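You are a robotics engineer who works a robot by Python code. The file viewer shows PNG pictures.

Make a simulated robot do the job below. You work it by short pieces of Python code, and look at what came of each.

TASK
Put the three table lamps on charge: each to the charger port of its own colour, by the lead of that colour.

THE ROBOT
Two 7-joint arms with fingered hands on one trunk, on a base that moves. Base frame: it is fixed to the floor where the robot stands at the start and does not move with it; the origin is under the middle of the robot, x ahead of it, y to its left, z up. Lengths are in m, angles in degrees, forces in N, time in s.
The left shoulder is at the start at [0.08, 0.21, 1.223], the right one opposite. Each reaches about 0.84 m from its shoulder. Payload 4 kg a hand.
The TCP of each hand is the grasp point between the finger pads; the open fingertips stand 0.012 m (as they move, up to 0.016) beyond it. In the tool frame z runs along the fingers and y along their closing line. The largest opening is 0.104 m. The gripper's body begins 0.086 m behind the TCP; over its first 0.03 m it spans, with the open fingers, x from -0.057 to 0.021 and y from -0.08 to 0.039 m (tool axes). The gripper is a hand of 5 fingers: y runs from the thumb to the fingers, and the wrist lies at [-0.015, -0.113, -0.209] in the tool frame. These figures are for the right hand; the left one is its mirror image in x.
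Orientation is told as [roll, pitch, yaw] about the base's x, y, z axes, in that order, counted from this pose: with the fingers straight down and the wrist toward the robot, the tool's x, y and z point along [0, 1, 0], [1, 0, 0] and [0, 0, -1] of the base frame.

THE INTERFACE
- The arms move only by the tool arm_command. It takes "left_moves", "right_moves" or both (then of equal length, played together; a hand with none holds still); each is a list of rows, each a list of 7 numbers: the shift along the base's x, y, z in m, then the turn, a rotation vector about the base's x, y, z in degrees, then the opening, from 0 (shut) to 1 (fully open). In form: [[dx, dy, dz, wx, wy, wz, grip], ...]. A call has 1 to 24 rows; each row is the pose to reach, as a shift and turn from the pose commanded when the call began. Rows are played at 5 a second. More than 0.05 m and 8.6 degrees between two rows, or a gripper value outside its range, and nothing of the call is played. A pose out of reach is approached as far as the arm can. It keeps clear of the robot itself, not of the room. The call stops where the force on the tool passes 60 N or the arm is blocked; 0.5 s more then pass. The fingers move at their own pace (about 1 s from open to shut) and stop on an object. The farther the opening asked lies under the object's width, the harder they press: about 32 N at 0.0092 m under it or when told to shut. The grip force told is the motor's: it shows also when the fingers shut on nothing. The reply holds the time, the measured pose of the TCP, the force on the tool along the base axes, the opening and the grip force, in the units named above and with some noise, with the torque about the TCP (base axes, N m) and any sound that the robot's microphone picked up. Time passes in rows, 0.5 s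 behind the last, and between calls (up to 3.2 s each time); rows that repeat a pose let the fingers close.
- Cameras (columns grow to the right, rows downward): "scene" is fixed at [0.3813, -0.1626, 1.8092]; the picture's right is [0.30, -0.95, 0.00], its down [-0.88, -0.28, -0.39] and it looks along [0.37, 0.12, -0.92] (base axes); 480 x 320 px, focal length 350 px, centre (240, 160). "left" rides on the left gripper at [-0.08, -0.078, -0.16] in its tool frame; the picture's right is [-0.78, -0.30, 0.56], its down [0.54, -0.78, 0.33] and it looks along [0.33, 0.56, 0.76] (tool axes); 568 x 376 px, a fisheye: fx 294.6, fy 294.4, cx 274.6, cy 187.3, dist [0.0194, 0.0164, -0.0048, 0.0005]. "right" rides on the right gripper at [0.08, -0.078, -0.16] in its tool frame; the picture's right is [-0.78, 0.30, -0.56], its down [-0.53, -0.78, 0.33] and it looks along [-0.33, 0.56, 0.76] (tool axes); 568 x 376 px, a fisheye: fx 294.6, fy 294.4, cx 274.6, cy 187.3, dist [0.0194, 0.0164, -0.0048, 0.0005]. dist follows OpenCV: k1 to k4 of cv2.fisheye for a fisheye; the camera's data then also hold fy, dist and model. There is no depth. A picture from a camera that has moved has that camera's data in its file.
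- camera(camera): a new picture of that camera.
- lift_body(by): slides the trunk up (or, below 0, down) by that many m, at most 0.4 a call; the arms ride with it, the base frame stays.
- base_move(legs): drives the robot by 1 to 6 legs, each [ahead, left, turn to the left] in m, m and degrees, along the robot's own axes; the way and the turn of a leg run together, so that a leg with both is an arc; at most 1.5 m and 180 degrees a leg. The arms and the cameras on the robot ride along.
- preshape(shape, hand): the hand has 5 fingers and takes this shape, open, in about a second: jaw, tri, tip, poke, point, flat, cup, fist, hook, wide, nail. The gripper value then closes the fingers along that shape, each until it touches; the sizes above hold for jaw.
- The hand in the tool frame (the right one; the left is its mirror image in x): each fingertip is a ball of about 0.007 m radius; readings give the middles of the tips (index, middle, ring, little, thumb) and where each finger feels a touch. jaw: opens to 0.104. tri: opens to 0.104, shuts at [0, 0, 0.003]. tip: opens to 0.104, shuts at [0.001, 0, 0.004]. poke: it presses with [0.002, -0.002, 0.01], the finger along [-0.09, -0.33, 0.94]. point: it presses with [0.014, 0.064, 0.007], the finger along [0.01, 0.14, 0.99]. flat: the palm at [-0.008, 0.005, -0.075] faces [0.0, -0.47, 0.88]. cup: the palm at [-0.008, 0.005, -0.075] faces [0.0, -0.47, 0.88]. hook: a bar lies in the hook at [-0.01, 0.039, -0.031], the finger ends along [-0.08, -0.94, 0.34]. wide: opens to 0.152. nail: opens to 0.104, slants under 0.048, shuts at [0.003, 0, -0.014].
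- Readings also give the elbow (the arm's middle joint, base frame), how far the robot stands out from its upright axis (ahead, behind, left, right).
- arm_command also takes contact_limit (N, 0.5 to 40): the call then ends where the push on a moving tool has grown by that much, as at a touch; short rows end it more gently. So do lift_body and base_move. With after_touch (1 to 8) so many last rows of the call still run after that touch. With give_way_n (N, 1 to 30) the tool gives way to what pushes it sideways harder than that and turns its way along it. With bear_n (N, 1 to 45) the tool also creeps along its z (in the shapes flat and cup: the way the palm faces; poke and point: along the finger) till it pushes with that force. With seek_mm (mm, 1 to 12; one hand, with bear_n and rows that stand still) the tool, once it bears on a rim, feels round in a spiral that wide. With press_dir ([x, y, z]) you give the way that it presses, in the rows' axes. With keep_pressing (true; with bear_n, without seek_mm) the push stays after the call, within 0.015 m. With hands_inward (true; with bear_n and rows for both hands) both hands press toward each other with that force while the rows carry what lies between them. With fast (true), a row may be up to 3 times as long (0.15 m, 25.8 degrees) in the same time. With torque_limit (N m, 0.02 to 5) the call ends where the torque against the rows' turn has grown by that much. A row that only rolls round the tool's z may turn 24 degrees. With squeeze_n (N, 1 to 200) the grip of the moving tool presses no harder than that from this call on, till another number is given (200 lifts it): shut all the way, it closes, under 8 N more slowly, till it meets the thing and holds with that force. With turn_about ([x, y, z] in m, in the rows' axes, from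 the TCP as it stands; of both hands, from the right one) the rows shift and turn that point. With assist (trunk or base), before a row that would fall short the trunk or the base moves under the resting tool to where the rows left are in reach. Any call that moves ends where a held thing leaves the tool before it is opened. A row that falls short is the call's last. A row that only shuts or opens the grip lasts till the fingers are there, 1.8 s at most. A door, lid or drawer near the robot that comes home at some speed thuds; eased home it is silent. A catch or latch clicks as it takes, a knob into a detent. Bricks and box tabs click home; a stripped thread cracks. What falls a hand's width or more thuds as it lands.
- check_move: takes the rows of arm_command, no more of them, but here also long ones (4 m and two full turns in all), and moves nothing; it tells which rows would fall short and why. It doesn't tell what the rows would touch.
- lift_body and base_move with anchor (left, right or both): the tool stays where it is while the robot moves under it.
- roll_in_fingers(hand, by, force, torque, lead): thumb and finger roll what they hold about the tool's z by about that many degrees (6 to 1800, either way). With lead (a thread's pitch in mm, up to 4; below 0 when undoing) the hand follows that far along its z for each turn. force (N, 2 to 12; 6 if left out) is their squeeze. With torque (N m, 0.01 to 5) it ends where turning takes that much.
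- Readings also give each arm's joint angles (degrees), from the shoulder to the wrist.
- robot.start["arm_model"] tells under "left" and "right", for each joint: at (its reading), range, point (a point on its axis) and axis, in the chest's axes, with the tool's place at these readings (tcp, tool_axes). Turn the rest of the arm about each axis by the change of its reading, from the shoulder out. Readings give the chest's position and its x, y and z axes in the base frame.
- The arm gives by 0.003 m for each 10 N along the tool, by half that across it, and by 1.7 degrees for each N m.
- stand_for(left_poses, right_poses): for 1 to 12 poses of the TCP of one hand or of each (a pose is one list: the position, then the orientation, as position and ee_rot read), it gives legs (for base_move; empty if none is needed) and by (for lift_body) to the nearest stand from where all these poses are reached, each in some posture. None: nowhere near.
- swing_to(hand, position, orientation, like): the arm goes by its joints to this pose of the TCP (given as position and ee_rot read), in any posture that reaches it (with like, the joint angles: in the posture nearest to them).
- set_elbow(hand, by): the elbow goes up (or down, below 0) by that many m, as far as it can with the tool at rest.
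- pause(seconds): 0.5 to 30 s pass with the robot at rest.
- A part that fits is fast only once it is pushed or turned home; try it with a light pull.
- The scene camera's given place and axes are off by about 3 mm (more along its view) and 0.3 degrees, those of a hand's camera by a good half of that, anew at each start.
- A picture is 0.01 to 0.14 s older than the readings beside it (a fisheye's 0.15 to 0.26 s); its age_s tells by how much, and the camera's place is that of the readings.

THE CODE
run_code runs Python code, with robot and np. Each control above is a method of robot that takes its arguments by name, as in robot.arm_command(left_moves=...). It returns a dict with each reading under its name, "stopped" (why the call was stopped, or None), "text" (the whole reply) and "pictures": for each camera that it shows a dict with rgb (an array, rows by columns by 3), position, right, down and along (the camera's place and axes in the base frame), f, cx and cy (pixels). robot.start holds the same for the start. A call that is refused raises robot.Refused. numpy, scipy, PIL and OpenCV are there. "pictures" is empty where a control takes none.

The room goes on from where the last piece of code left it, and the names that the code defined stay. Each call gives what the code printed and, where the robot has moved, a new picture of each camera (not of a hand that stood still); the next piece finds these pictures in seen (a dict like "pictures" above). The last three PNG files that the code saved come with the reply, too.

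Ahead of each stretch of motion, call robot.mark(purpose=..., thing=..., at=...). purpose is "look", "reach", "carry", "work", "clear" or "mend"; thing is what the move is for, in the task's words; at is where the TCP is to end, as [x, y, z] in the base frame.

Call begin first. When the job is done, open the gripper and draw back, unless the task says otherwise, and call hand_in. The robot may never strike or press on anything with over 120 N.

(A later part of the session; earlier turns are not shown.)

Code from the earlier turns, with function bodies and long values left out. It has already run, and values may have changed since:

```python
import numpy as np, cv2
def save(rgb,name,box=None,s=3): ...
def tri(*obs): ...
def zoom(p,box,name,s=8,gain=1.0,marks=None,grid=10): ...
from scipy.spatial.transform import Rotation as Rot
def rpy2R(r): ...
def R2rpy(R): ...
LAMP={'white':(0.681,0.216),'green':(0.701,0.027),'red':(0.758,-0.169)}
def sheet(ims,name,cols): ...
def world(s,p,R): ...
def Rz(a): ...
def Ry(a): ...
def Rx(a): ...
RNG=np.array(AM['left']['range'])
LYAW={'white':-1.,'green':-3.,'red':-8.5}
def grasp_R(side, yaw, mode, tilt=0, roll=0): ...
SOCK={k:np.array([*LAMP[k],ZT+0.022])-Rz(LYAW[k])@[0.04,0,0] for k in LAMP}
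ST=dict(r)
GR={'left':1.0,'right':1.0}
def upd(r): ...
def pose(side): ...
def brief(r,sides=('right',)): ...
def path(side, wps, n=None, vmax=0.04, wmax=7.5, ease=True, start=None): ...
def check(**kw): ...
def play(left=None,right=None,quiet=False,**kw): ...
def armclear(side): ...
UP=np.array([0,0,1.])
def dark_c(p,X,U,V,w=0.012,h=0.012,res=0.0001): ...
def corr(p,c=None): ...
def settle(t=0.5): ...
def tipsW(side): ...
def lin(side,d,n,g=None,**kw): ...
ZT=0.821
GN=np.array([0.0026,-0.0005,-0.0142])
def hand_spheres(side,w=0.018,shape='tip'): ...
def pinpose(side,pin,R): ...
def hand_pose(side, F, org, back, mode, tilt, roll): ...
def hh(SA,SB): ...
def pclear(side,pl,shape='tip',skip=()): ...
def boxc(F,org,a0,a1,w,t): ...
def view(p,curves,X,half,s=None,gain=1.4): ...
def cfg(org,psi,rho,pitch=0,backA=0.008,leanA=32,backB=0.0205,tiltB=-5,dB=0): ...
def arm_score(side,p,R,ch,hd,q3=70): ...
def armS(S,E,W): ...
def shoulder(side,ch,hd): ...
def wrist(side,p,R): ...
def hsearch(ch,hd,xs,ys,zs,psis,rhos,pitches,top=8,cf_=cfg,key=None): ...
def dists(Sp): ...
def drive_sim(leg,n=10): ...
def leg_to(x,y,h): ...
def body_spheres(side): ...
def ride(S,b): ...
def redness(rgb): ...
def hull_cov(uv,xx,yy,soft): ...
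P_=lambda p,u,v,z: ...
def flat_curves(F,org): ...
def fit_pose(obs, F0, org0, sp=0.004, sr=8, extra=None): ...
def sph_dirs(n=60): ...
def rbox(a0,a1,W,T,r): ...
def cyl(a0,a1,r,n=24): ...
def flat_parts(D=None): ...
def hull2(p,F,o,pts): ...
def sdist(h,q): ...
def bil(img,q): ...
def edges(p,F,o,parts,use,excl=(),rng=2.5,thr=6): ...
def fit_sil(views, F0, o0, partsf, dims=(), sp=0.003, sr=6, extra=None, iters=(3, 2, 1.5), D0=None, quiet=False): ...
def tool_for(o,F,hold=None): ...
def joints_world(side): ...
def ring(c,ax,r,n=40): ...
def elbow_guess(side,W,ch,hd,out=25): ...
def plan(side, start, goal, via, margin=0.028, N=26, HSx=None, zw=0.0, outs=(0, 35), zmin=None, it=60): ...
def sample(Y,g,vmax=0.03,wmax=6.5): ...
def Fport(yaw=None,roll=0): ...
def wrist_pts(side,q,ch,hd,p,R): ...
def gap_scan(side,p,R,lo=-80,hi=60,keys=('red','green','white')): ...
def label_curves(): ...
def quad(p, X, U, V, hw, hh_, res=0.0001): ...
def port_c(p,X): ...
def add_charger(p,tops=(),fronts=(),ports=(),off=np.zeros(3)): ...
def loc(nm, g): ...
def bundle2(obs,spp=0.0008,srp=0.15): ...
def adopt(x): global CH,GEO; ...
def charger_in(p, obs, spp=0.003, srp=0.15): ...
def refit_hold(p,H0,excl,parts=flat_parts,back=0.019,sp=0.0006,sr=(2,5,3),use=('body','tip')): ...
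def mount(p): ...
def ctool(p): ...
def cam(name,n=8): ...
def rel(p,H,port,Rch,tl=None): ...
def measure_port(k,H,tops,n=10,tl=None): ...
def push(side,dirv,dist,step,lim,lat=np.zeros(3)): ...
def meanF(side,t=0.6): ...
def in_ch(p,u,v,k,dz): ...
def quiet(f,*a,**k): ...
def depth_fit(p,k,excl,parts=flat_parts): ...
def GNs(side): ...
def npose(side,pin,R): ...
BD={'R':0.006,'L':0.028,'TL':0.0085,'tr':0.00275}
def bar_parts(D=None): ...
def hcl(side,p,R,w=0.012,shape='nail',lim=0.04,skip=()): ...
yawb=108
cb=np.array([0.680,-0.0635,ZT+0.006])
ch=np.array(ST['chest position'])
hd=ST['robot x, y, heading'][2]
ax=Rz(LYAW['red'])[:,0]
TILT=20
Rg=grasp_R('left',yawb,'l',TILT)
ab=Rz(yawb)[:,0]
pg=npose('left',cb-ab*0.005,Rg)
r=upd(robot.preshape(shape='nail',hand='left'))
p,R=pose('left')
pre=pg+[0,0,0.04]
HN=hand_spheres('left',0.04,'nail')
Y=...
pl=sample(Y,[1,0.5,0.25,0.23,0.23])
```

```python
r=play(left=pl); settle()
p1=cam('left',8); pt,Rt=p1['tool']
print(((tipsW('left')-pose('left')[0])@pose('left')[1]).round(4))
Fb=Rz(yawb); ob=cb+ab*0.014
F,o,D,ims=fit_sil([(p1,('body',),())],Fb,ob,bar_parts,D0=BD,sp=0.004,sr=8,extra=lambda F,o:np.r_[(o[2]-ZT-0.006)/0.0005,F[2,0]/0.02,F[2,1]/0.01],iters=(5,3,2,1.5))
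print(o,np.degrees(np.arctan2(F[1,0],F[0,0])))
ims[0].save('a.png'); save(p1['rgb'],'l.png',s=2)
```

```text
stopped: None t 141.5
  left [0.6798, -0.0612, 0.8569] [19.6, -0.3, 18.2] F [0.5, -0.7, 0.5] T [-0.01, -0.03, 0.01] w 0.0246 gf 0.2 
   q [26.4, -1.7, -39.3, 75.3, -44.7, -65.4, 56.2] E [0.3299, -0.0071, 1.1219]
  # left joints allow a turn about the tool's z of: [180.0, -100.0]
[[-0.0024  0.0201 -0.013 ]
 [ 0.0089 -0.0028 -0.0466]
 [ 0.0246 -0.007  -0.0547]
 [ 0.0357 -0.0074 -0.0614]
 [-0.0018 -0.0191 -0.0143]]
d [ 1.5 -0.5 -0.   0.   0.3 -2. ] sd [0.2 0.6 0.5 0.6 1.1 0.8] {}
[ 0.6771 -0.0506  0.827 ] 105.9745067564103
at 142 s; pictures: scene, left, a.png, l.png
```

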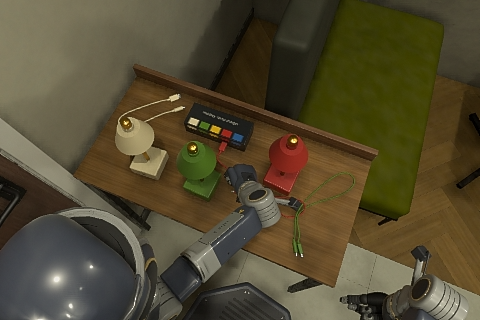

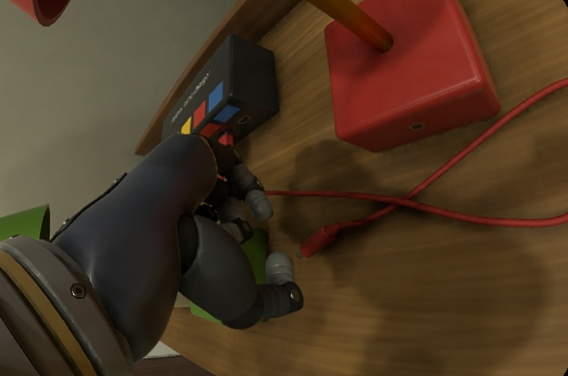

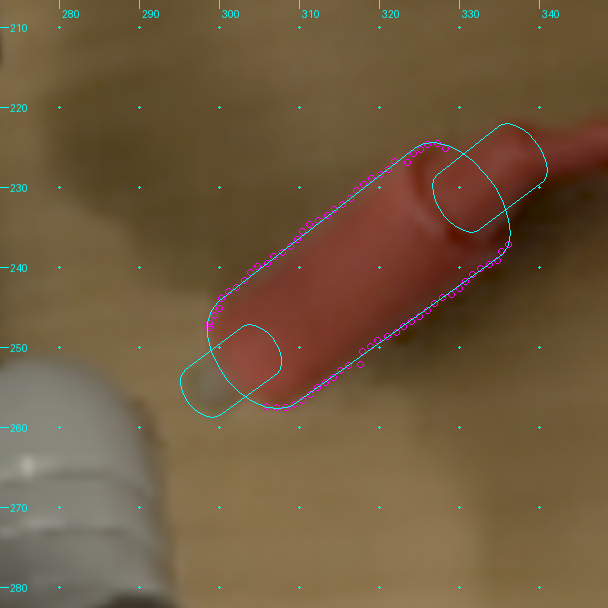

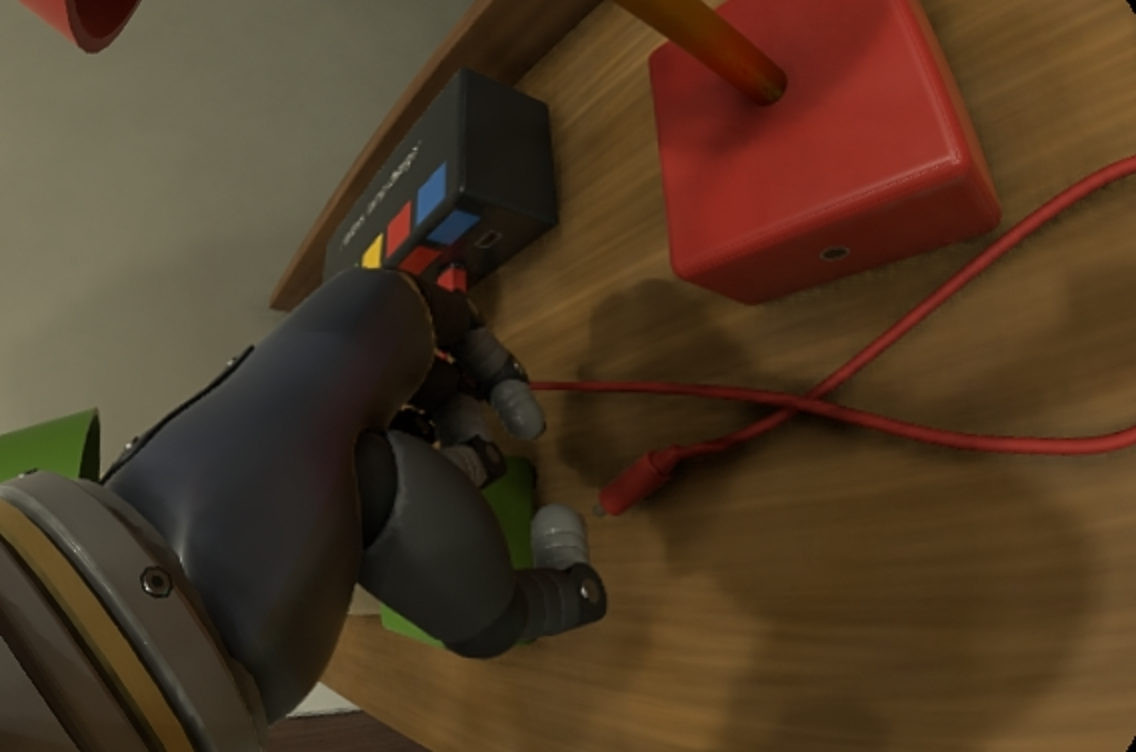

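```python
pA=p1
yawb=106; ab=Rz(yawb)[:,0]; pin=o-ab*0.017; Rg=grasp_R('left',yawb,'l',TILT)
mid=np.array([-0.0021,0.0005,-0.0137])
off=p1['read'][0]-p1['tool'][0]; print(off)
tgt=np.array([pin[0],pin[1],ZT+0.011])-Rg@mid
pl=path('left',[(tgt+[0,0,0.012],Rg,0.22),(tgt,Rg,0.22)],n=4)
r=play(left=pl,contact_limit=4); print(tipsW('left')[[0,4]].round(4))
r=upd(robot.arm_command(left_moves=[[0,0,0,0,0,0,0.22]]*3,bear_n=3,press_dir=[0,0,-1])); GR['left']=0.22; brief(r,('left',)); print(tipsW('left')[[0,4]].round(4))
p2=cam('left',4); zoom(p2,(220,150,380,300),'a.png',6,1.6)
```

```text
[-0.001  -0.0022 -0.0015]
stopped: None t 143.9
  left [0.677, -0.0606, 0.8187] [20.3, 0.1, 16.0] F [-0.5, 0.2, -0.2] T [-0.02, -0.05, -0.02] w 0.0236 gf 0.1 
   q [25.0, 0.5, -39.9, 66.1, -45.9, -60.4, 61.3] E [0.3414, -0.0028, 1.1179]
  # left joints allow a turn about the tool's z of: [160.0, -80.0]
[[ 0.6969 -0.0607  0.8308]
 [ 0.6605 -0.0723  0.8315]]
stopped: None t 144.8
  left [0.6778, -0.0611, 0.8154] [20.4, 0.0, 16.0] F [-0.3, 0.5, 0.7] T [-0.02, -0.02, -0.02] w 0.0237 gf 0.1 
   q [24.9, 0.6, -40.0, 65.5, -46.0, -60.1, 61.9] E [0.3414, -0.0028, 1.1179]
  # left_mean force: [-0.15, 0.04, 0.45]
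  # left_touch: [[-0.0058, 0.0148, -0.0061], -, -, -, -]
  # right_mean force: [-0.18, 0.05, -0.02]
  # left joints allow a turn about the tool's z of: [160.0, -70.0]
[[ 0.6985 -0.0629  0.828 ]
 [ 0.6613 -0.0728  0.8282]]
at 145 s; pictures: scene, left, a.png
```

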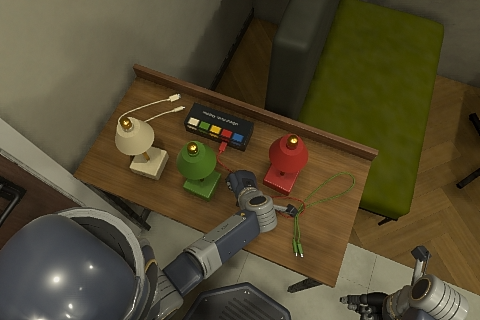

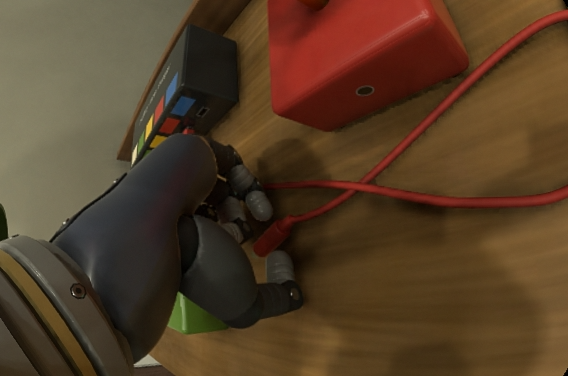

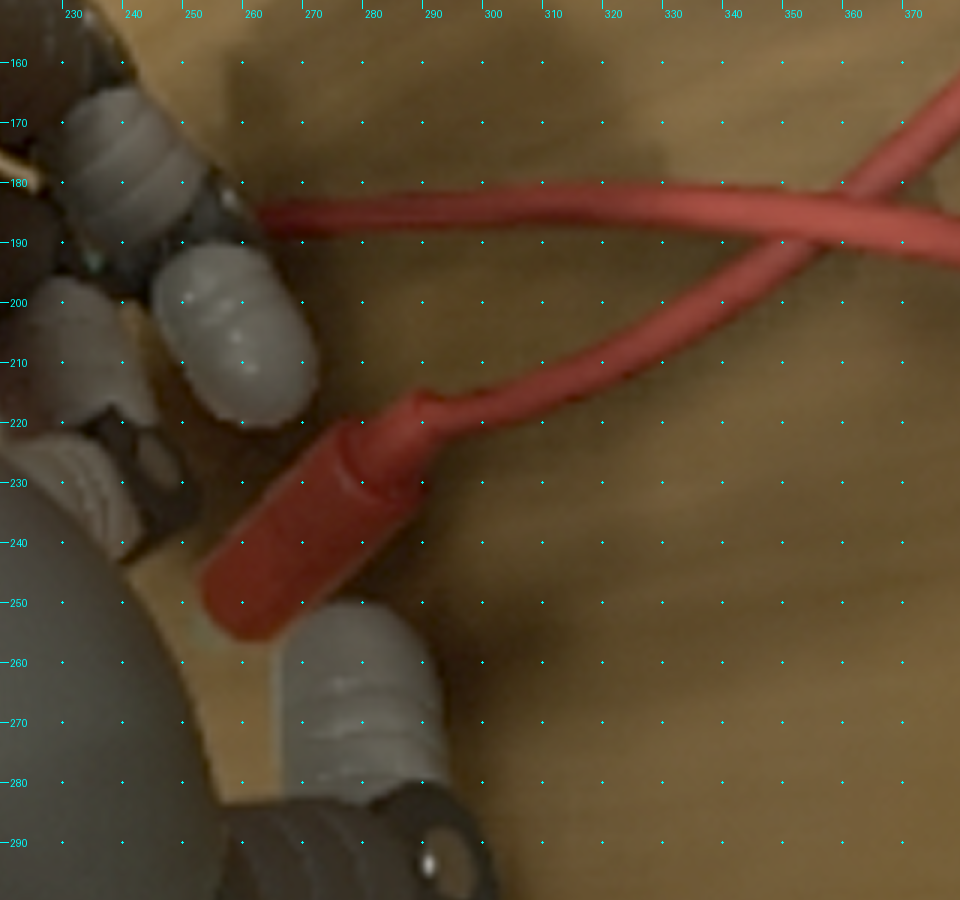

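```python
r=upd(robot.arm_command(left_moves=[[0,0,0,0,0,0,0.22],[0,0,0,0,0,0,0],[0,0,0,0,0,0,0]],bear_n=3,press_dir=[0,0,-1],squeeze_n=5)); GR['left']=0; brief(r,('left',)); print(tipsW('left')[[0,4]].round(4))
p2=cam('left',4); zoom(p2,(220,150,380,300),'a.png',6,1.6)
```

```text
stopped: None t 146.7
  left [0.6783, -0.0614, 0.8151] [20.3, 0.0, 16.0] F [-0.7, 0.5, 2.6] T [0.0, -0.01, 0.03] w 0.0072 gf 5.1 
   q [24.8, 0.7, -40.0, 65.3, -46.0, -60.1, 62.0] E [0.3434, -0.0055, 1.1217]
  # left_mean force: [0.6, 0.25, 2.59]
  # left_touch: [[-0.004, 0.006, -0.0096], -, -, -, [-0.0037, -0.0077, -0.0123]]
  # right_mean force: [0.2, 0.03, -0.18]
  # left joints allow a turn about the tool's z of: [150.0, -70.0]
[[ 0.6893 -0.0671  0.8262]
 [ 0.6679 -0.0733  0.8275]]
at 147 s; pictures: scene, left, a.png
```

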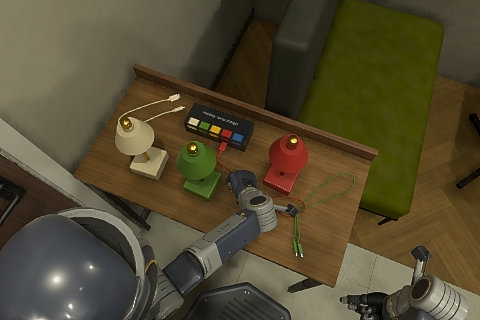

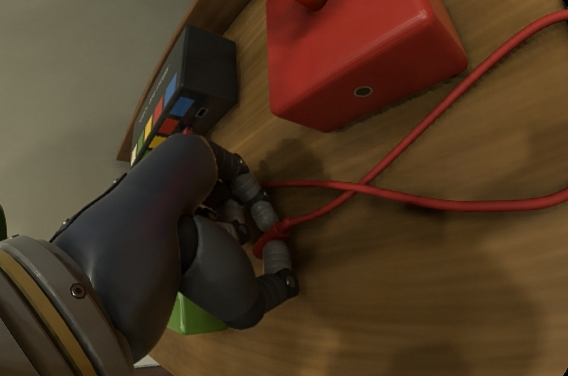

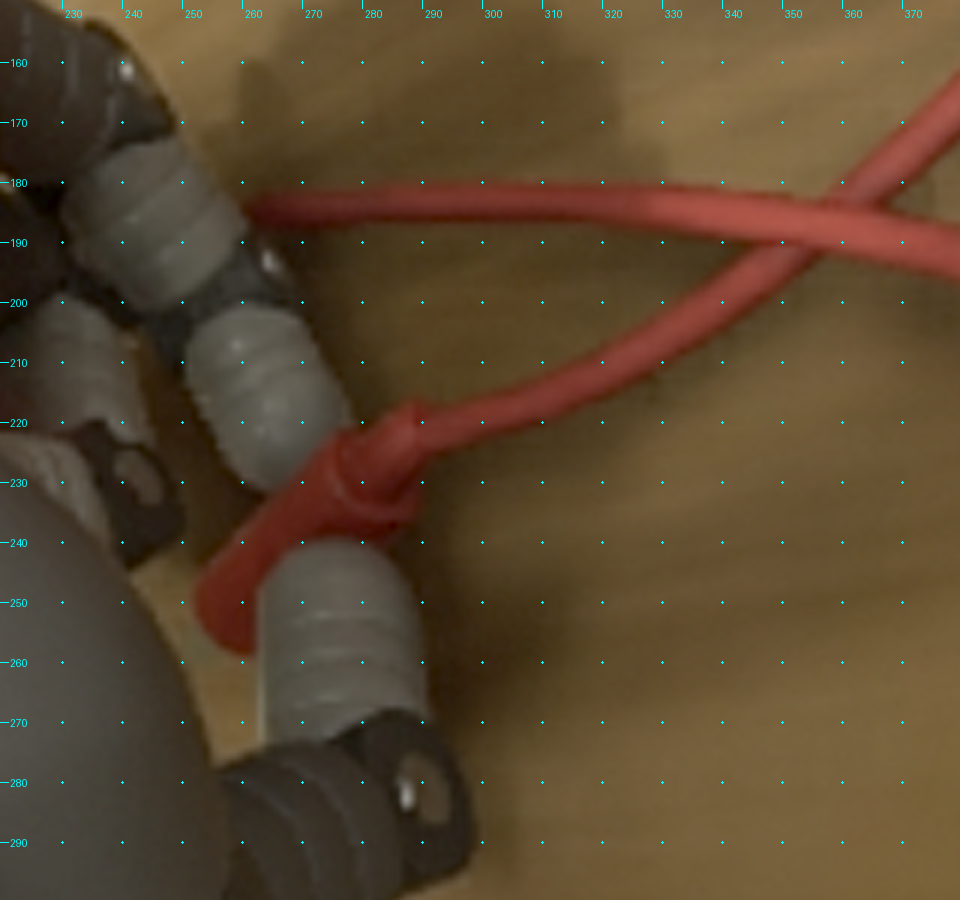

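```python
robot.mark(purpose='carry',thing='red lead, lamp plug',at=[0.692,-0.16,0.832])
r=lin('left',[0,0,0.008],1,g=0)
r=lin('left',[0,0,0.016],2,g=0,squeeze_n=9); brief(r,('left',)); settle()
p2=cam('left',8); zoom(p2,(220,150,380,300),'a.png',6,1.6)
pr_=cam('right',4)
```

```text
stopped: None t 148.1
  left [0.6789, -0.0598, 0.8387] [20.3, 0.1, 16.0] F [-0.5, 0.7, -0.8] T [0.01, -0.01, -0.02] w 0.0065 gf 4.0 
   q [25.6, -1.2, -38.8, 71.3, -45.4, -62.3, 57.1] E [0.3329, -0.0056, 1.1243]
  # left_touch: [[-0.0027, 0.0046, -0.0116], -, -, -, [-0.0038, -0.0083, -0.0131]]
  # left joints allow a turn about the tool's z of: [170.0, -90.0]
at 149 s; pictures: scene, left, a.png
```

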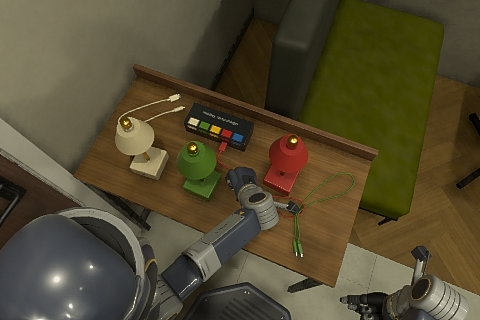

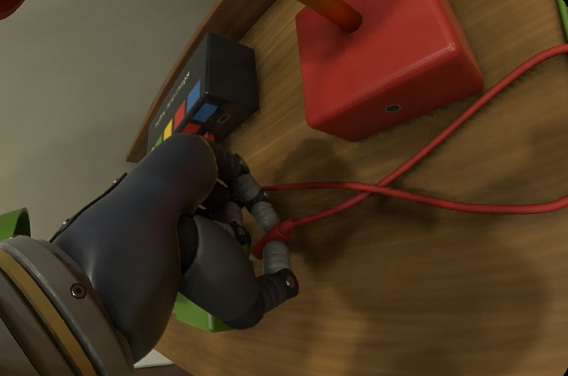

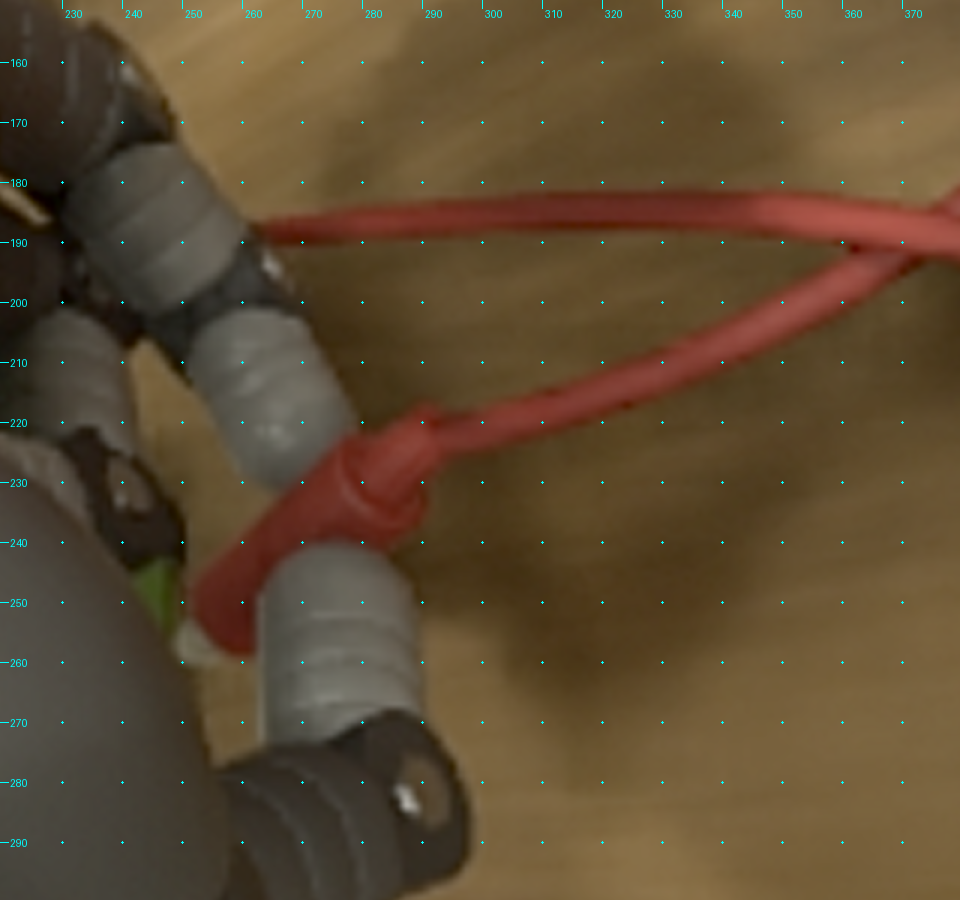

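```python
print(ST['left_width'],ST['left_grip_force'],ST['left_touch'])
pB=p2
Ry_=Rz(LYAW['red']); obs=[]
for p in (pA,pB):
    uv,a=dark_c(corr(p),SOCK['red'],-Ry_[:,1],-UP); print(uv,a); obs.append((corr(p),*uv))
print(tri(*obs))
def lampc(c,yaw):
    R=Rz(yaw); P=lambda x,y,z:np.array([c[0],c[1],ZT])+R@[x,y,z]; cs=[]
    sq=[(-.04,-.04),(-.04,.04),(.04,.04),(.04,-.04),(-.04,-.04)]
    for z in (0,0.043): cs.append(np.concatenate([np.linspace(P(*a,z),P(*b,z),10) for a,b in zip(sq,sq[1:])]))
    cs.append(ring(P(-.04,0,0.024),R[:,0],0.004)); return cs
sheet([view(p,lampc(LAMP['red'],LYAW['red']),SOCK['red']+[0.02,0,0.01],110,4) for p in (pA,pB)],'a.png',2)
```

```text
0.0065 4.0 [[-0.0036, 0.0045, -0.0107], None, None, None, [-0.0029, -0.0077, -0.0132]]
[416.8614 126.2282] 18.210000000000004
[392.391  107.9868] 19.790000000000003
(array([ 0.7201, -0.1612,  0.8386]), [0.3, 0.3])
at 149 s; pictures: a.png
```

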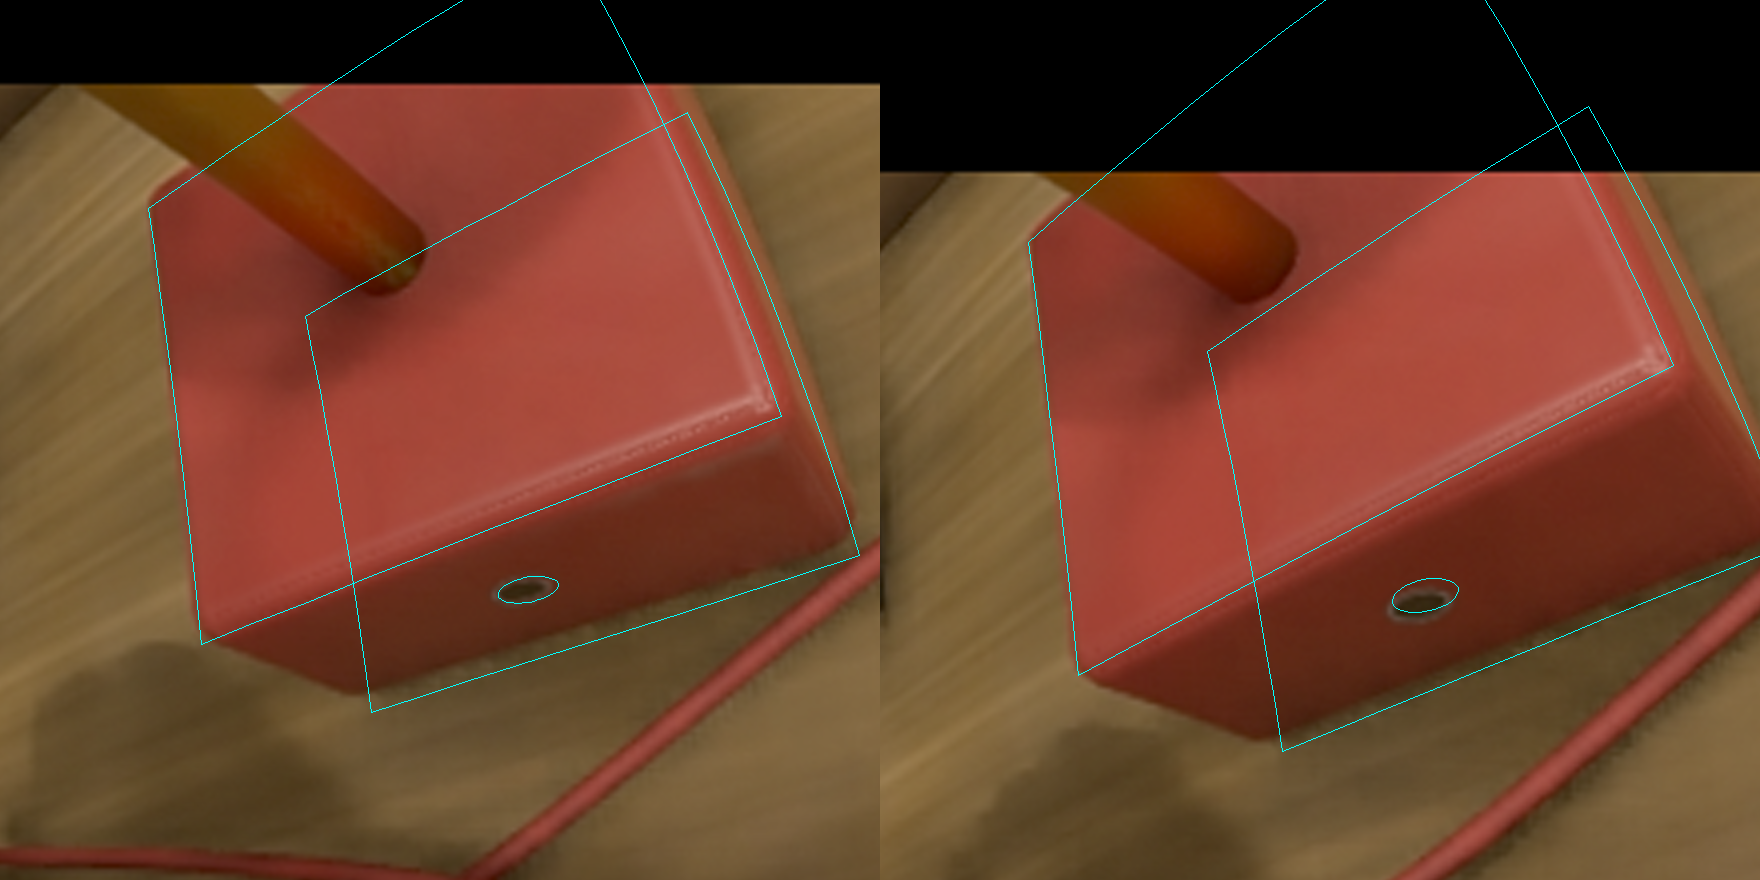

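```python
SOCK['red']=np.array([0.7168,-0.1635,0.8438])
pt,Rt=pB['tool']; F0=Rt@Rg.T@Rz(yawb); pinB=pt+Rt@np.array([-0.0033,-0.0015,-0.0125]); o0=pinB+F0[:,0]*0.019
BD['L']=0.027
ex=lambda F,o:np.r_[np.cross(F[:,0],pinB-o)/0.001,(F[:,0]@Rt[:,1])/0.03,Rot.from_matrix(F0.T@F).as_rotvec(degrees=True)[0]/0.5]
F,o,D,ims=fit_sil([(pB,('body',),((275,252,15),(264,220,15)))],F0,o0,bar_parts,D0=BD,sp=0.004,sr=8,extra=ex,iters=(3,2,1.5)); ims[0].save('a.png')
HB=(Rt.T@F,Rt.T@(o-pt)); print(HB,(o-pinB)@F,F[:,0])
Fs=Rz(-8.5)@Rx(7)
goal=tool_for(SOCK['red']-ax*0.022,Fs,HB); print(goal[0],R2rpy(goal[1]),hcl('left',*goal))
via=[tool_for([0.655,-0.085,0.858],Rz(70),HB),tool_for([0.66,-0.15,0.858],Rz(10)@Rx(8),HB)]
HN=hand_spheres('left',0.012,'nail')
Y=plan('left',pose('left'),goal,via,HSx=HN,zmin=0.838); pl=sample(Y,0.0,wmax=6); pclear('left',pl,'nail')
print(np.array([p+R@HB[1] for p,R,g in pl]).round(3)[::2]); print(len(pl)); check(left=pl[:24])
```

```text
d [ 0.  -2.6 -0.4  0.  -0.2  0.9] sd [0.5 1.  0.8 0.5 1.9 1.3] {}
(array([[ 0.9408, -0.0141,  0.3388],
       [-0.015 , -0.9999,  0.0002],
       [ 0.3388, -0.0052, -0.9409]]), array([ 0.0121, -0.0022, -0.0065])) [ 0.0165  0.0005 -0.0005] [-0.2913  0.9566  0.0101]
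[ 0.6858 -0.1597  0.8334] [ 19.6984   6.9894 -99.3666] {'green': 28, 'red': 28, 'red_base': 14, 'table': 15}
left 22 26:table 31:table 35:table 32:red_bas 29:red_bas 28:red_bas 28:red_bas 29:red_bas 32:red_bas 35:red 31:red 28:red 28:red 28:red 31:red 32:red 34:red 34:red 30:red_bas 25:red_bas 20:red_bas 14:red_bas
[[ 0.675 -0.054  0.853]
 [ 0.675 -0.059  0.862]
 [ 0.675 -0.065  0.87 ]
 [ 0.675 -0.073  0.877]
 [ 0.674 -0.084  0.883]
 [ 0.674 -0.096  0.884]
 [ 0.674 -0.109  0.882]
 [ 0.677 -0.122  0.876]
 [ 0.68  -0.135  0.868]
 [ 0.686 -0.146  0.859]
 [ 0.692 -0.156  0.849]]
22
every row is in reach
left fingertips at the last pose, as now bent (base frame): [[0.675, -0.17, 0.844], [0.675, -0.163, 0.889], [0.688, -0.164, 0.901], [0.696, -0.166, 0.91], [0.679, -0.149, 0.848]]
at 149 s; pictures: scene, a.png
```

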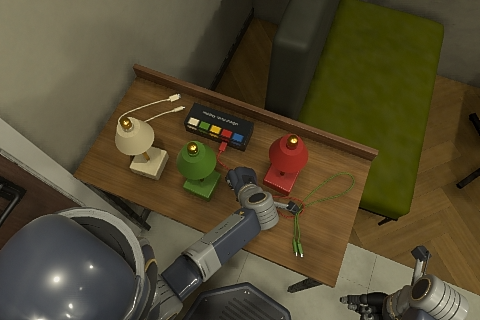

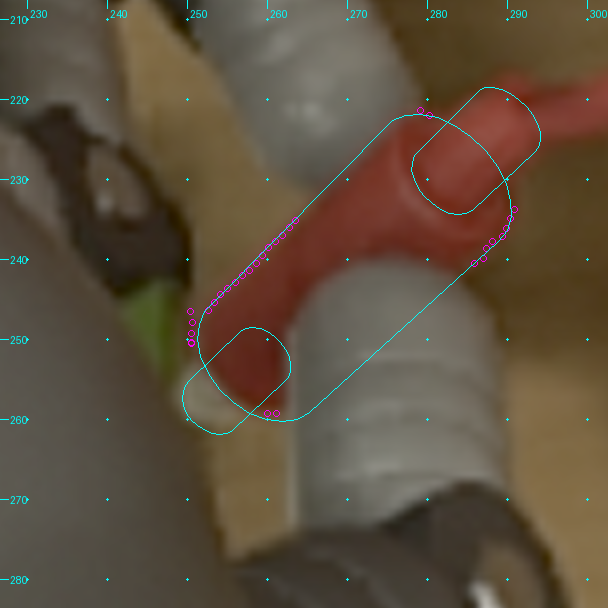

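```python
goal=tool_for(SOCK['red']-ax*0.022+[0,0,0.001],Fs,HB)
Y=plan('left',pose('left'),goal,via,HSx=HN,zmin=0.835,margin=0.02,zw=0.3); pl=sample(Y,0.0,wmax=6); pclear('left',pl,'nail')
P_o=np.array([p+R@HB[1] for p,R,g in pl]); print(P_o.round(3)[::2],len(pl))
if P_o[:,2].max()<0.875 and len(pl)<=24:
    r=play(left=pl,squeeze_n=11); settle(); armclear('left')
    p3=cam('left',8); zoom(p3,(200,180,340,320),'a.png',7,1.8)
```

```text
left 22 23:table 25:table 26:table 28:table 26:red_bas 22:red_bas 20:red_bas 20:red_bas 24:red_bas 27:red_bas 31:red_bas 34:red_bas 36:table 35:table 33:table 32:table 29:table 27:table 25:table 22:table 19:red_bas 15:red_bas
[[ 0.674 -0.053  0.85 ]
 [ 0.672 -0.057  0.853]
 [ 0.67  -0.063  0.856]
 [ 0.669 -0.07   0.859]
 [ 0.668 -0.08   0.862]
 [ 0.669 -0.093  0.863]
 [ 0.671 -0.106  0.863]
 [ 0.675 -0.121  0.861]
 [ 0.68  -0.134  0.857]
 [ 0.685 -0.145  0.853]
 [ 0.692 -0.155  0.848]] 22
stopped: None t 153.6
  left [0.6859, -0.1602, 0.8357] [19.8, 6.7, -99.2] F [0.1, -0.3, 0.8] T [-0.04, 0.0, 0.01] w 0.0052 gf 5.3 
   q [-5.0, 3.8, 12.4, 68.5, 35.5, -60.0, -113.6] E [0.3532, -0.0178, 1.1244]
  # left_touch: [[-0.0013, 0.0033, -0.0102], -, -, -, [-0.0032, -0.0077, -0.0132]]
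  # left joints allow a turn about the tool's z of: [120.0, -60.0]
left arm {'green': 13, 'red': 70}
left hand {'green': 28, 'red': 27, 'red_base': 16, 'table': 2}
at 154 s; pictures: scene, left, a.png
```

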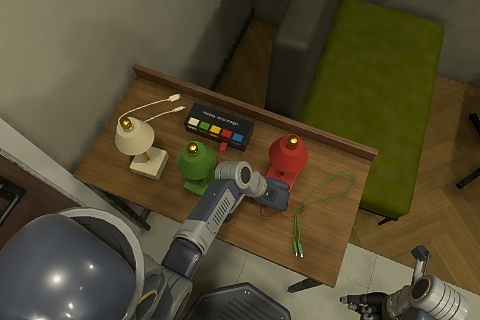

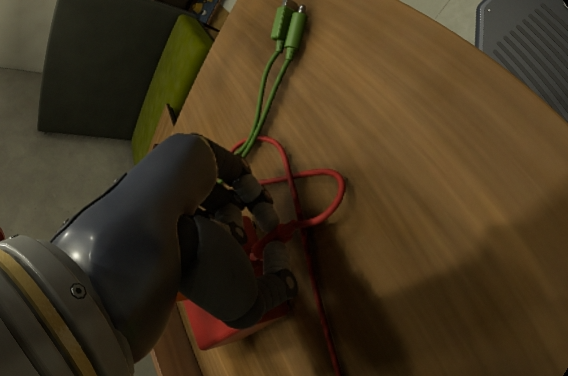

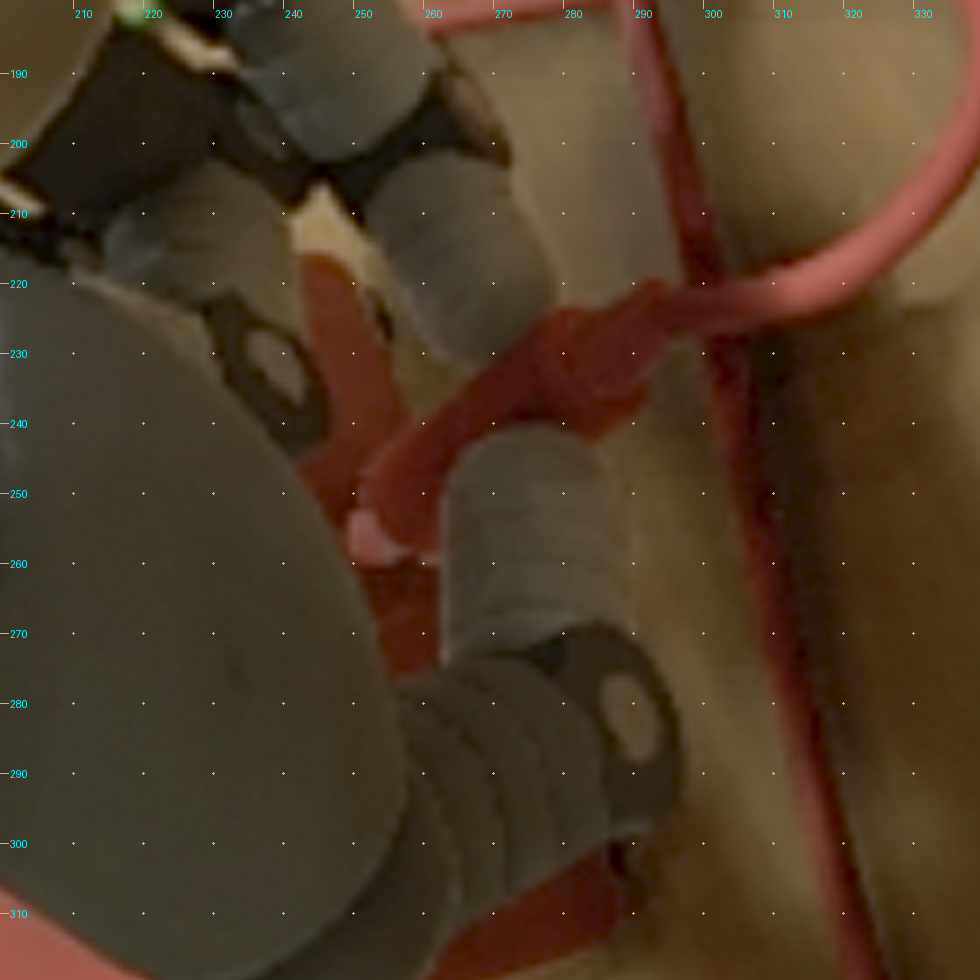

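```python
def pinch_pt(p,side='left'):
    t=np.array(ST[side+'_fingertips']); pr,Rr=pose(side); return ((t[0]+t[4])/2-pr)@Rr
def bar_fit(p,H0,side='left',excl=((275,252,15),(264,220,15)),use=('body','tip'),pin_t=None):
    pt,Rt=p['tool']; F0=Rt@H0[0]; o0=pt+Rt@H0[1]; pinB=o0-F0[:,0]*0.0165
    ex=lambda F,o:np.r_[((o-F[:,0]*0.0165)-pinB)/0.0008,Rot.from_matrix(F0.T@F).as_rotvec(degrees=True)/[0.5,6,3]]
    F,o,D,ims=fit_sil([(p,use,excl)],F0,o0,bar_parts,D0=BD,sp=0.004,sr=20,extra=ex,iters=(3,2,1.5))
    return (Rt.T@F,Rt.T@(o-pt)),ims[0]
H2,im=bar_fit(p3,HB,excl=((275,252,15),(264,220,15),(240,262,10)))
Rl=Rz(LYAW['red'])
def relb(p,H,S,Rl):
    pt,Rt=p['tool']; F=Rt@H[0]; tip=pt+Rt@H[1]+F[:,0]*BD['TL']; e=(tip-S)@Rl; a=F[:,0]@Rl
    print('tip rel socket',(e*1000).round(1),'yaw %.1f pitch(up) %.1f'%(np.degrees(a[1]),np.degrees(a[2]))); return e
relb(p3,HB,SOCK['red'],Rl); relb(p3,H2,SOCK['red'],Rl)
sheet([im,view(p3,lampc(LAMP['red'],LYAW['red']),SOCK['red']+[0.0,0.01,0.0],85,5,2.0)],'a.png',2)
print(pinch_pt(p3), p3['read'][0]-p3['tool'][0])
```

```text
d [-0.2 -0.6 -0.1  0.  -1.  -3.4] sd [0.5 0.4 0.5 0.5 1.1 0.8] {}
tip rel socket [-13.4  -0.    0.6] yaw 0.1 pitch(up) 0.0
tip rel socket [-13.5  -1.1   0.6] yaw -3.4 pitch(up) 0.6
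[-0.9502  0.0519  0.562 ] [-0.0001 -0.0005  0.0017]
at 154 s; pictures: a.png
```

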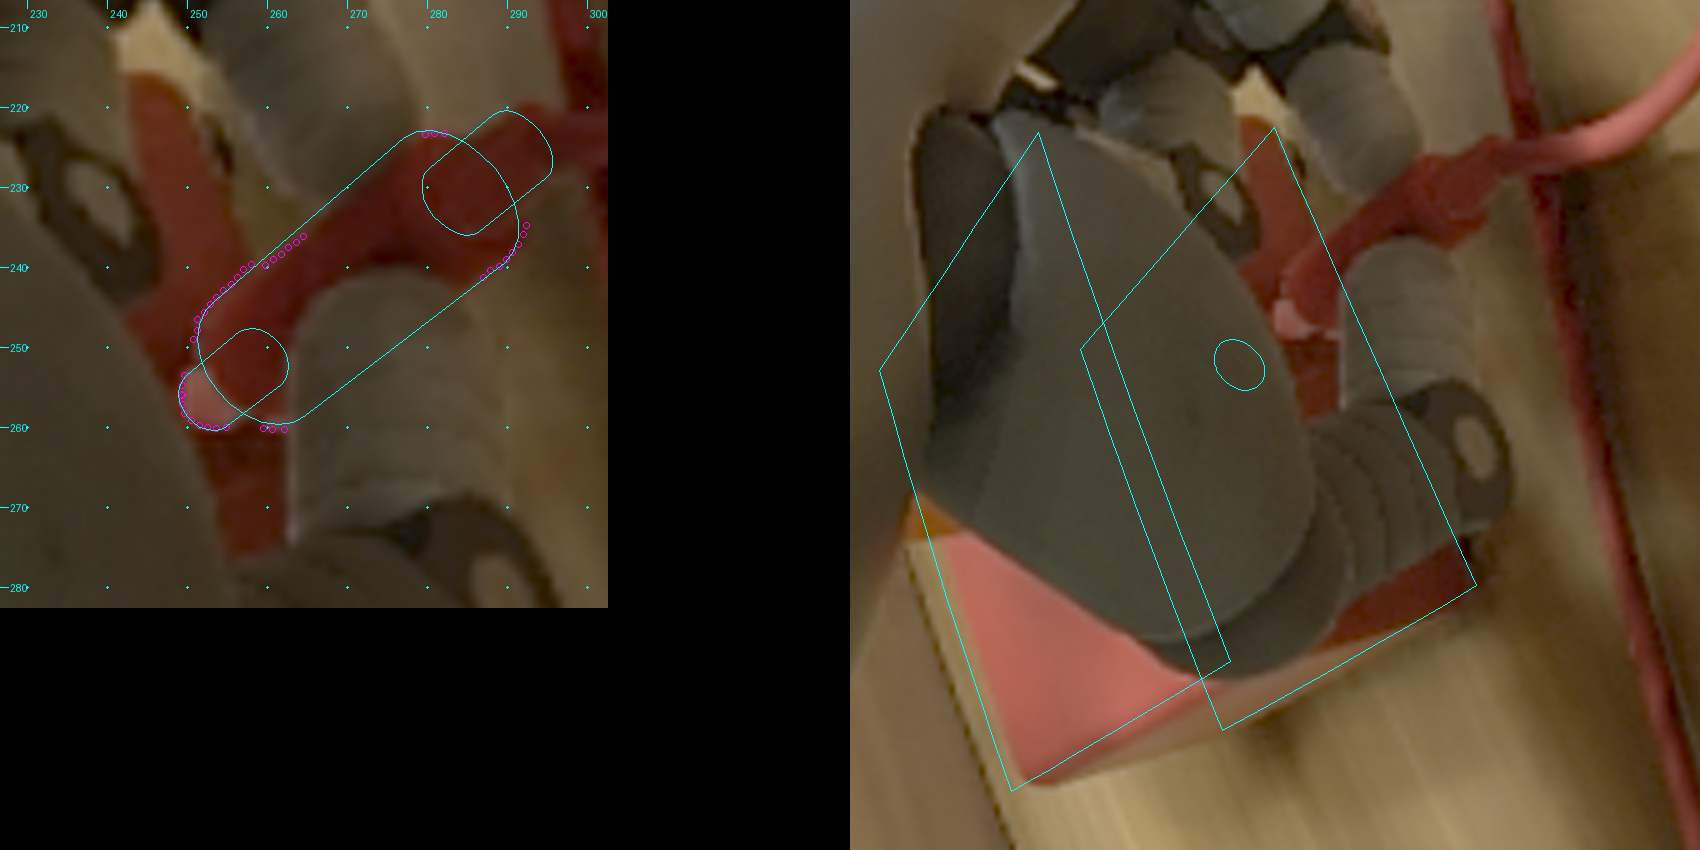

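```python
def move_plug(side,p,H,S,Rl,d,lat=0,up=0,dyaw=None,dpitch=None,n=3,**kw):
    pt,Rt=p['tool']; F=Rt@H[0]; tip=pt+Rt@H[1]+F[:,0]*BD['TL']; a=F[:,0]@Rl
    dy=-np.degrees(a[1]) if dyaw is None else dyaw; dp=-np.degrees(a[2]) if dpitch is None else dpitch
    dR=Rl@Rz(dy)@Ry(-dp)@Rl.T; tip2=S+Rl@[d,lat,up]; dt=tip2+dR@(pt-tip)-pt; rv=Rot.from_matrix(dR).as_rotvec(degrees=True)
    rws=[[*map(float,dt*(i+1)/n),*map(float,rv*(i+1)/n),GR[side]] for i in range(n)]
    r=upd(robot.arm_command(**{side+'_moves':rws},**kw)); return r
robot.mark(purpose='work',thing='red lead, lamp plug into the red lamp',at=[0.708,-0.163,0.833])
r=move_plug('left',p3,H2,SOCK['red'],Rl,-0.003,0.0005,0,dpitch=0,contact_limit=2.5); brief(r,('left',)); settle()
p4=cam('left',10); H3,im=bar_fit(p4,H2,excl=((275,252,15),(264,220,15),(240,262,10))); relb(p4,H3,SOCK['red'],Rl)
sheet([zoom(p4,(232,228,282,278),None,14,2.5),view(p4,lampc(LAMP['red'],LYAW['red']),SOCK['red']+[0.0,0.01,0.0],85,4,2.0)],'a.png',2)
```

```text
stopped: None t 155.1
  left [0.6952, -0.1621, 0.833] [19.1, 7.1, -96.2] F [-1.1, -0.8, -0.2] T [-0.01, 0.03, 0.01] w 0.0052 gf 5.4 
   q [-5.3, 5.1, 12.2, 67.3, 34.0, -58.3, -109.6] E [0.3603, -0.0206, 1.1198]
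  # left_touch: [[-0.0027, 0.0033, -0.009], -, -, -, [-0.003, -0.0077, -0.0116]]
  # left joints allow a turn about the tool's z of: [130.0, -50.0]
d [-0.4 -0.5 -0.   0.  -0.7 -2.4] sd [0.5 0.3 0.5 0.5 1.1 0.7] {}
tip rel socket [-4.1 -2.1  1.1] yaw -2.7 pitch(up) 0.6
at 156 s; pictures: scene, left, a.png
```

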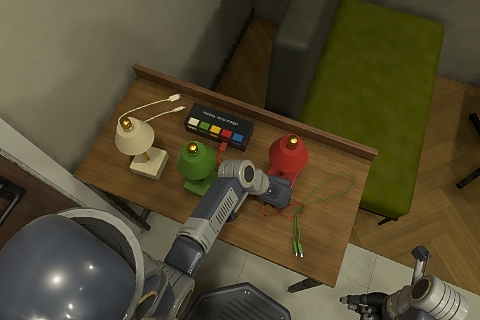

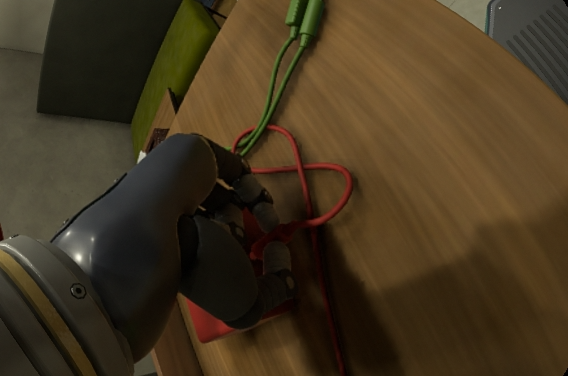

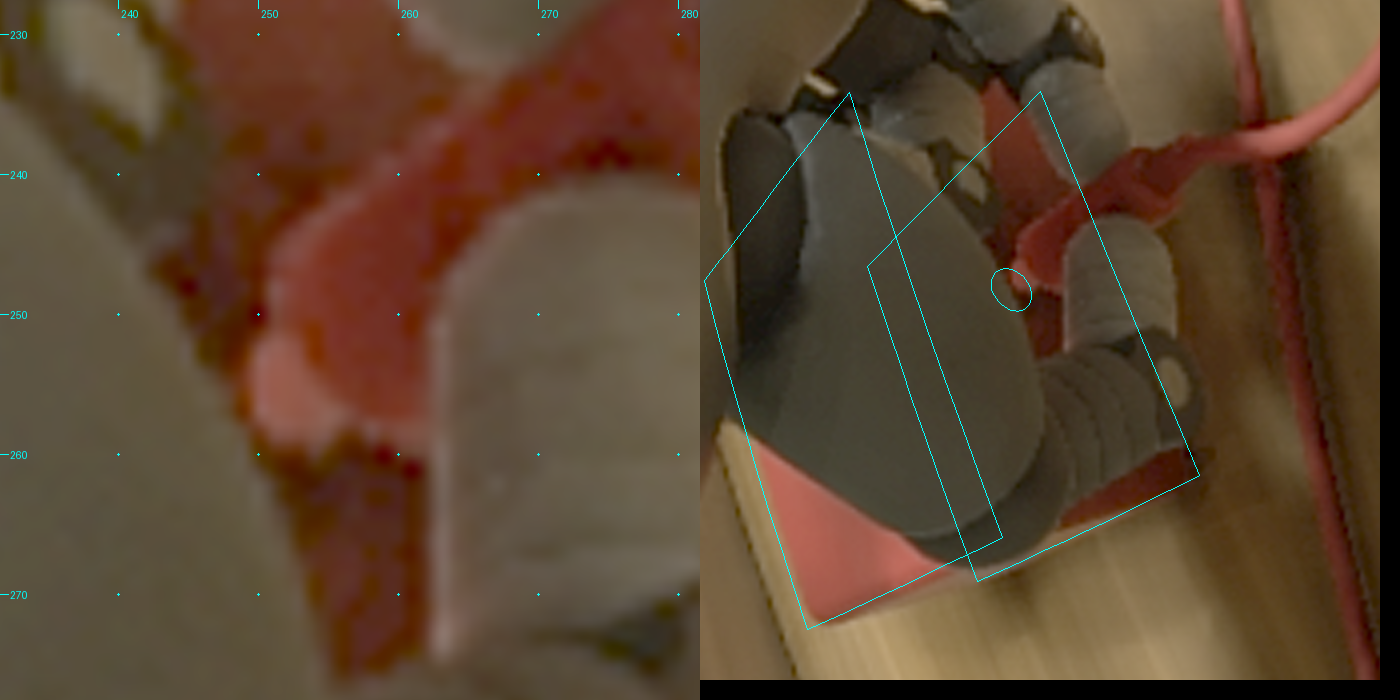

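```python
Rch=Rl
r=move_plug('left',p4,H3,SOCK['red'],Rl,-0.003,0.0012,-0.0003,dyaw=1.5,dpitch=0,n=1)
settle(); p5=cam('left',10); H4,im=bar_fit(p5,H2,excl=((275,252,15),(264,220,15),(240,262,10))); relb(p5,H4,SOCK['red'],Rl)
f0=meanF('left')
r=push('left',ax,0.009,0.0015,2.0); f=meanF('left')
p6=cam('left',10); H5,im=bar_fit(p6,H2,excl=((275,252,15),(264,220,15),(240,262,10)),use=('body',)); relb(p6,H5,SOCK['red'],Rl)
sheet([zoom(p,(232,215,302,280),None,11,2.5) for p in (p5,p6)],'a.png',2)
```

```text
d [-0.3 -0.7  1.8 -0.  -7.  -2.3] sd [0.5 0.4 0.7 0.5 2.  1.1] {}
tip rel socket [-2.  1.  3.] yaw -2.1 pitch(up) 6.9
mean F (ahead,left,up) [-2.59 -2.71 -1.24] T [0.02, 0.0, -0.02] 0.0055
moved along 1.8 mm stop: stopped in row 4 (left hand): the force on the tool changed  F [-1.4, -2.0, -0.6] ['left_touch: [[0.0004, 0.004, -0.0083], -, -, -, [-0.0032, -0.008, -0.0132]]']
mean F (ahead,left,up) [-1.27 -2.19 -1.13] T [0.06, 0.01, -0.06] 0.0057
d [-1.4 -2.3  2.1  0.  -8.9 -4.6] sd [0.5 0.4 0.6 0.5 1.9 1. ] {}
tip rel socket [-2.2 -0.4  2. ] yaw -4.4 pitch(up) 8.5
at 159 s; pictures: scene, a.png
```

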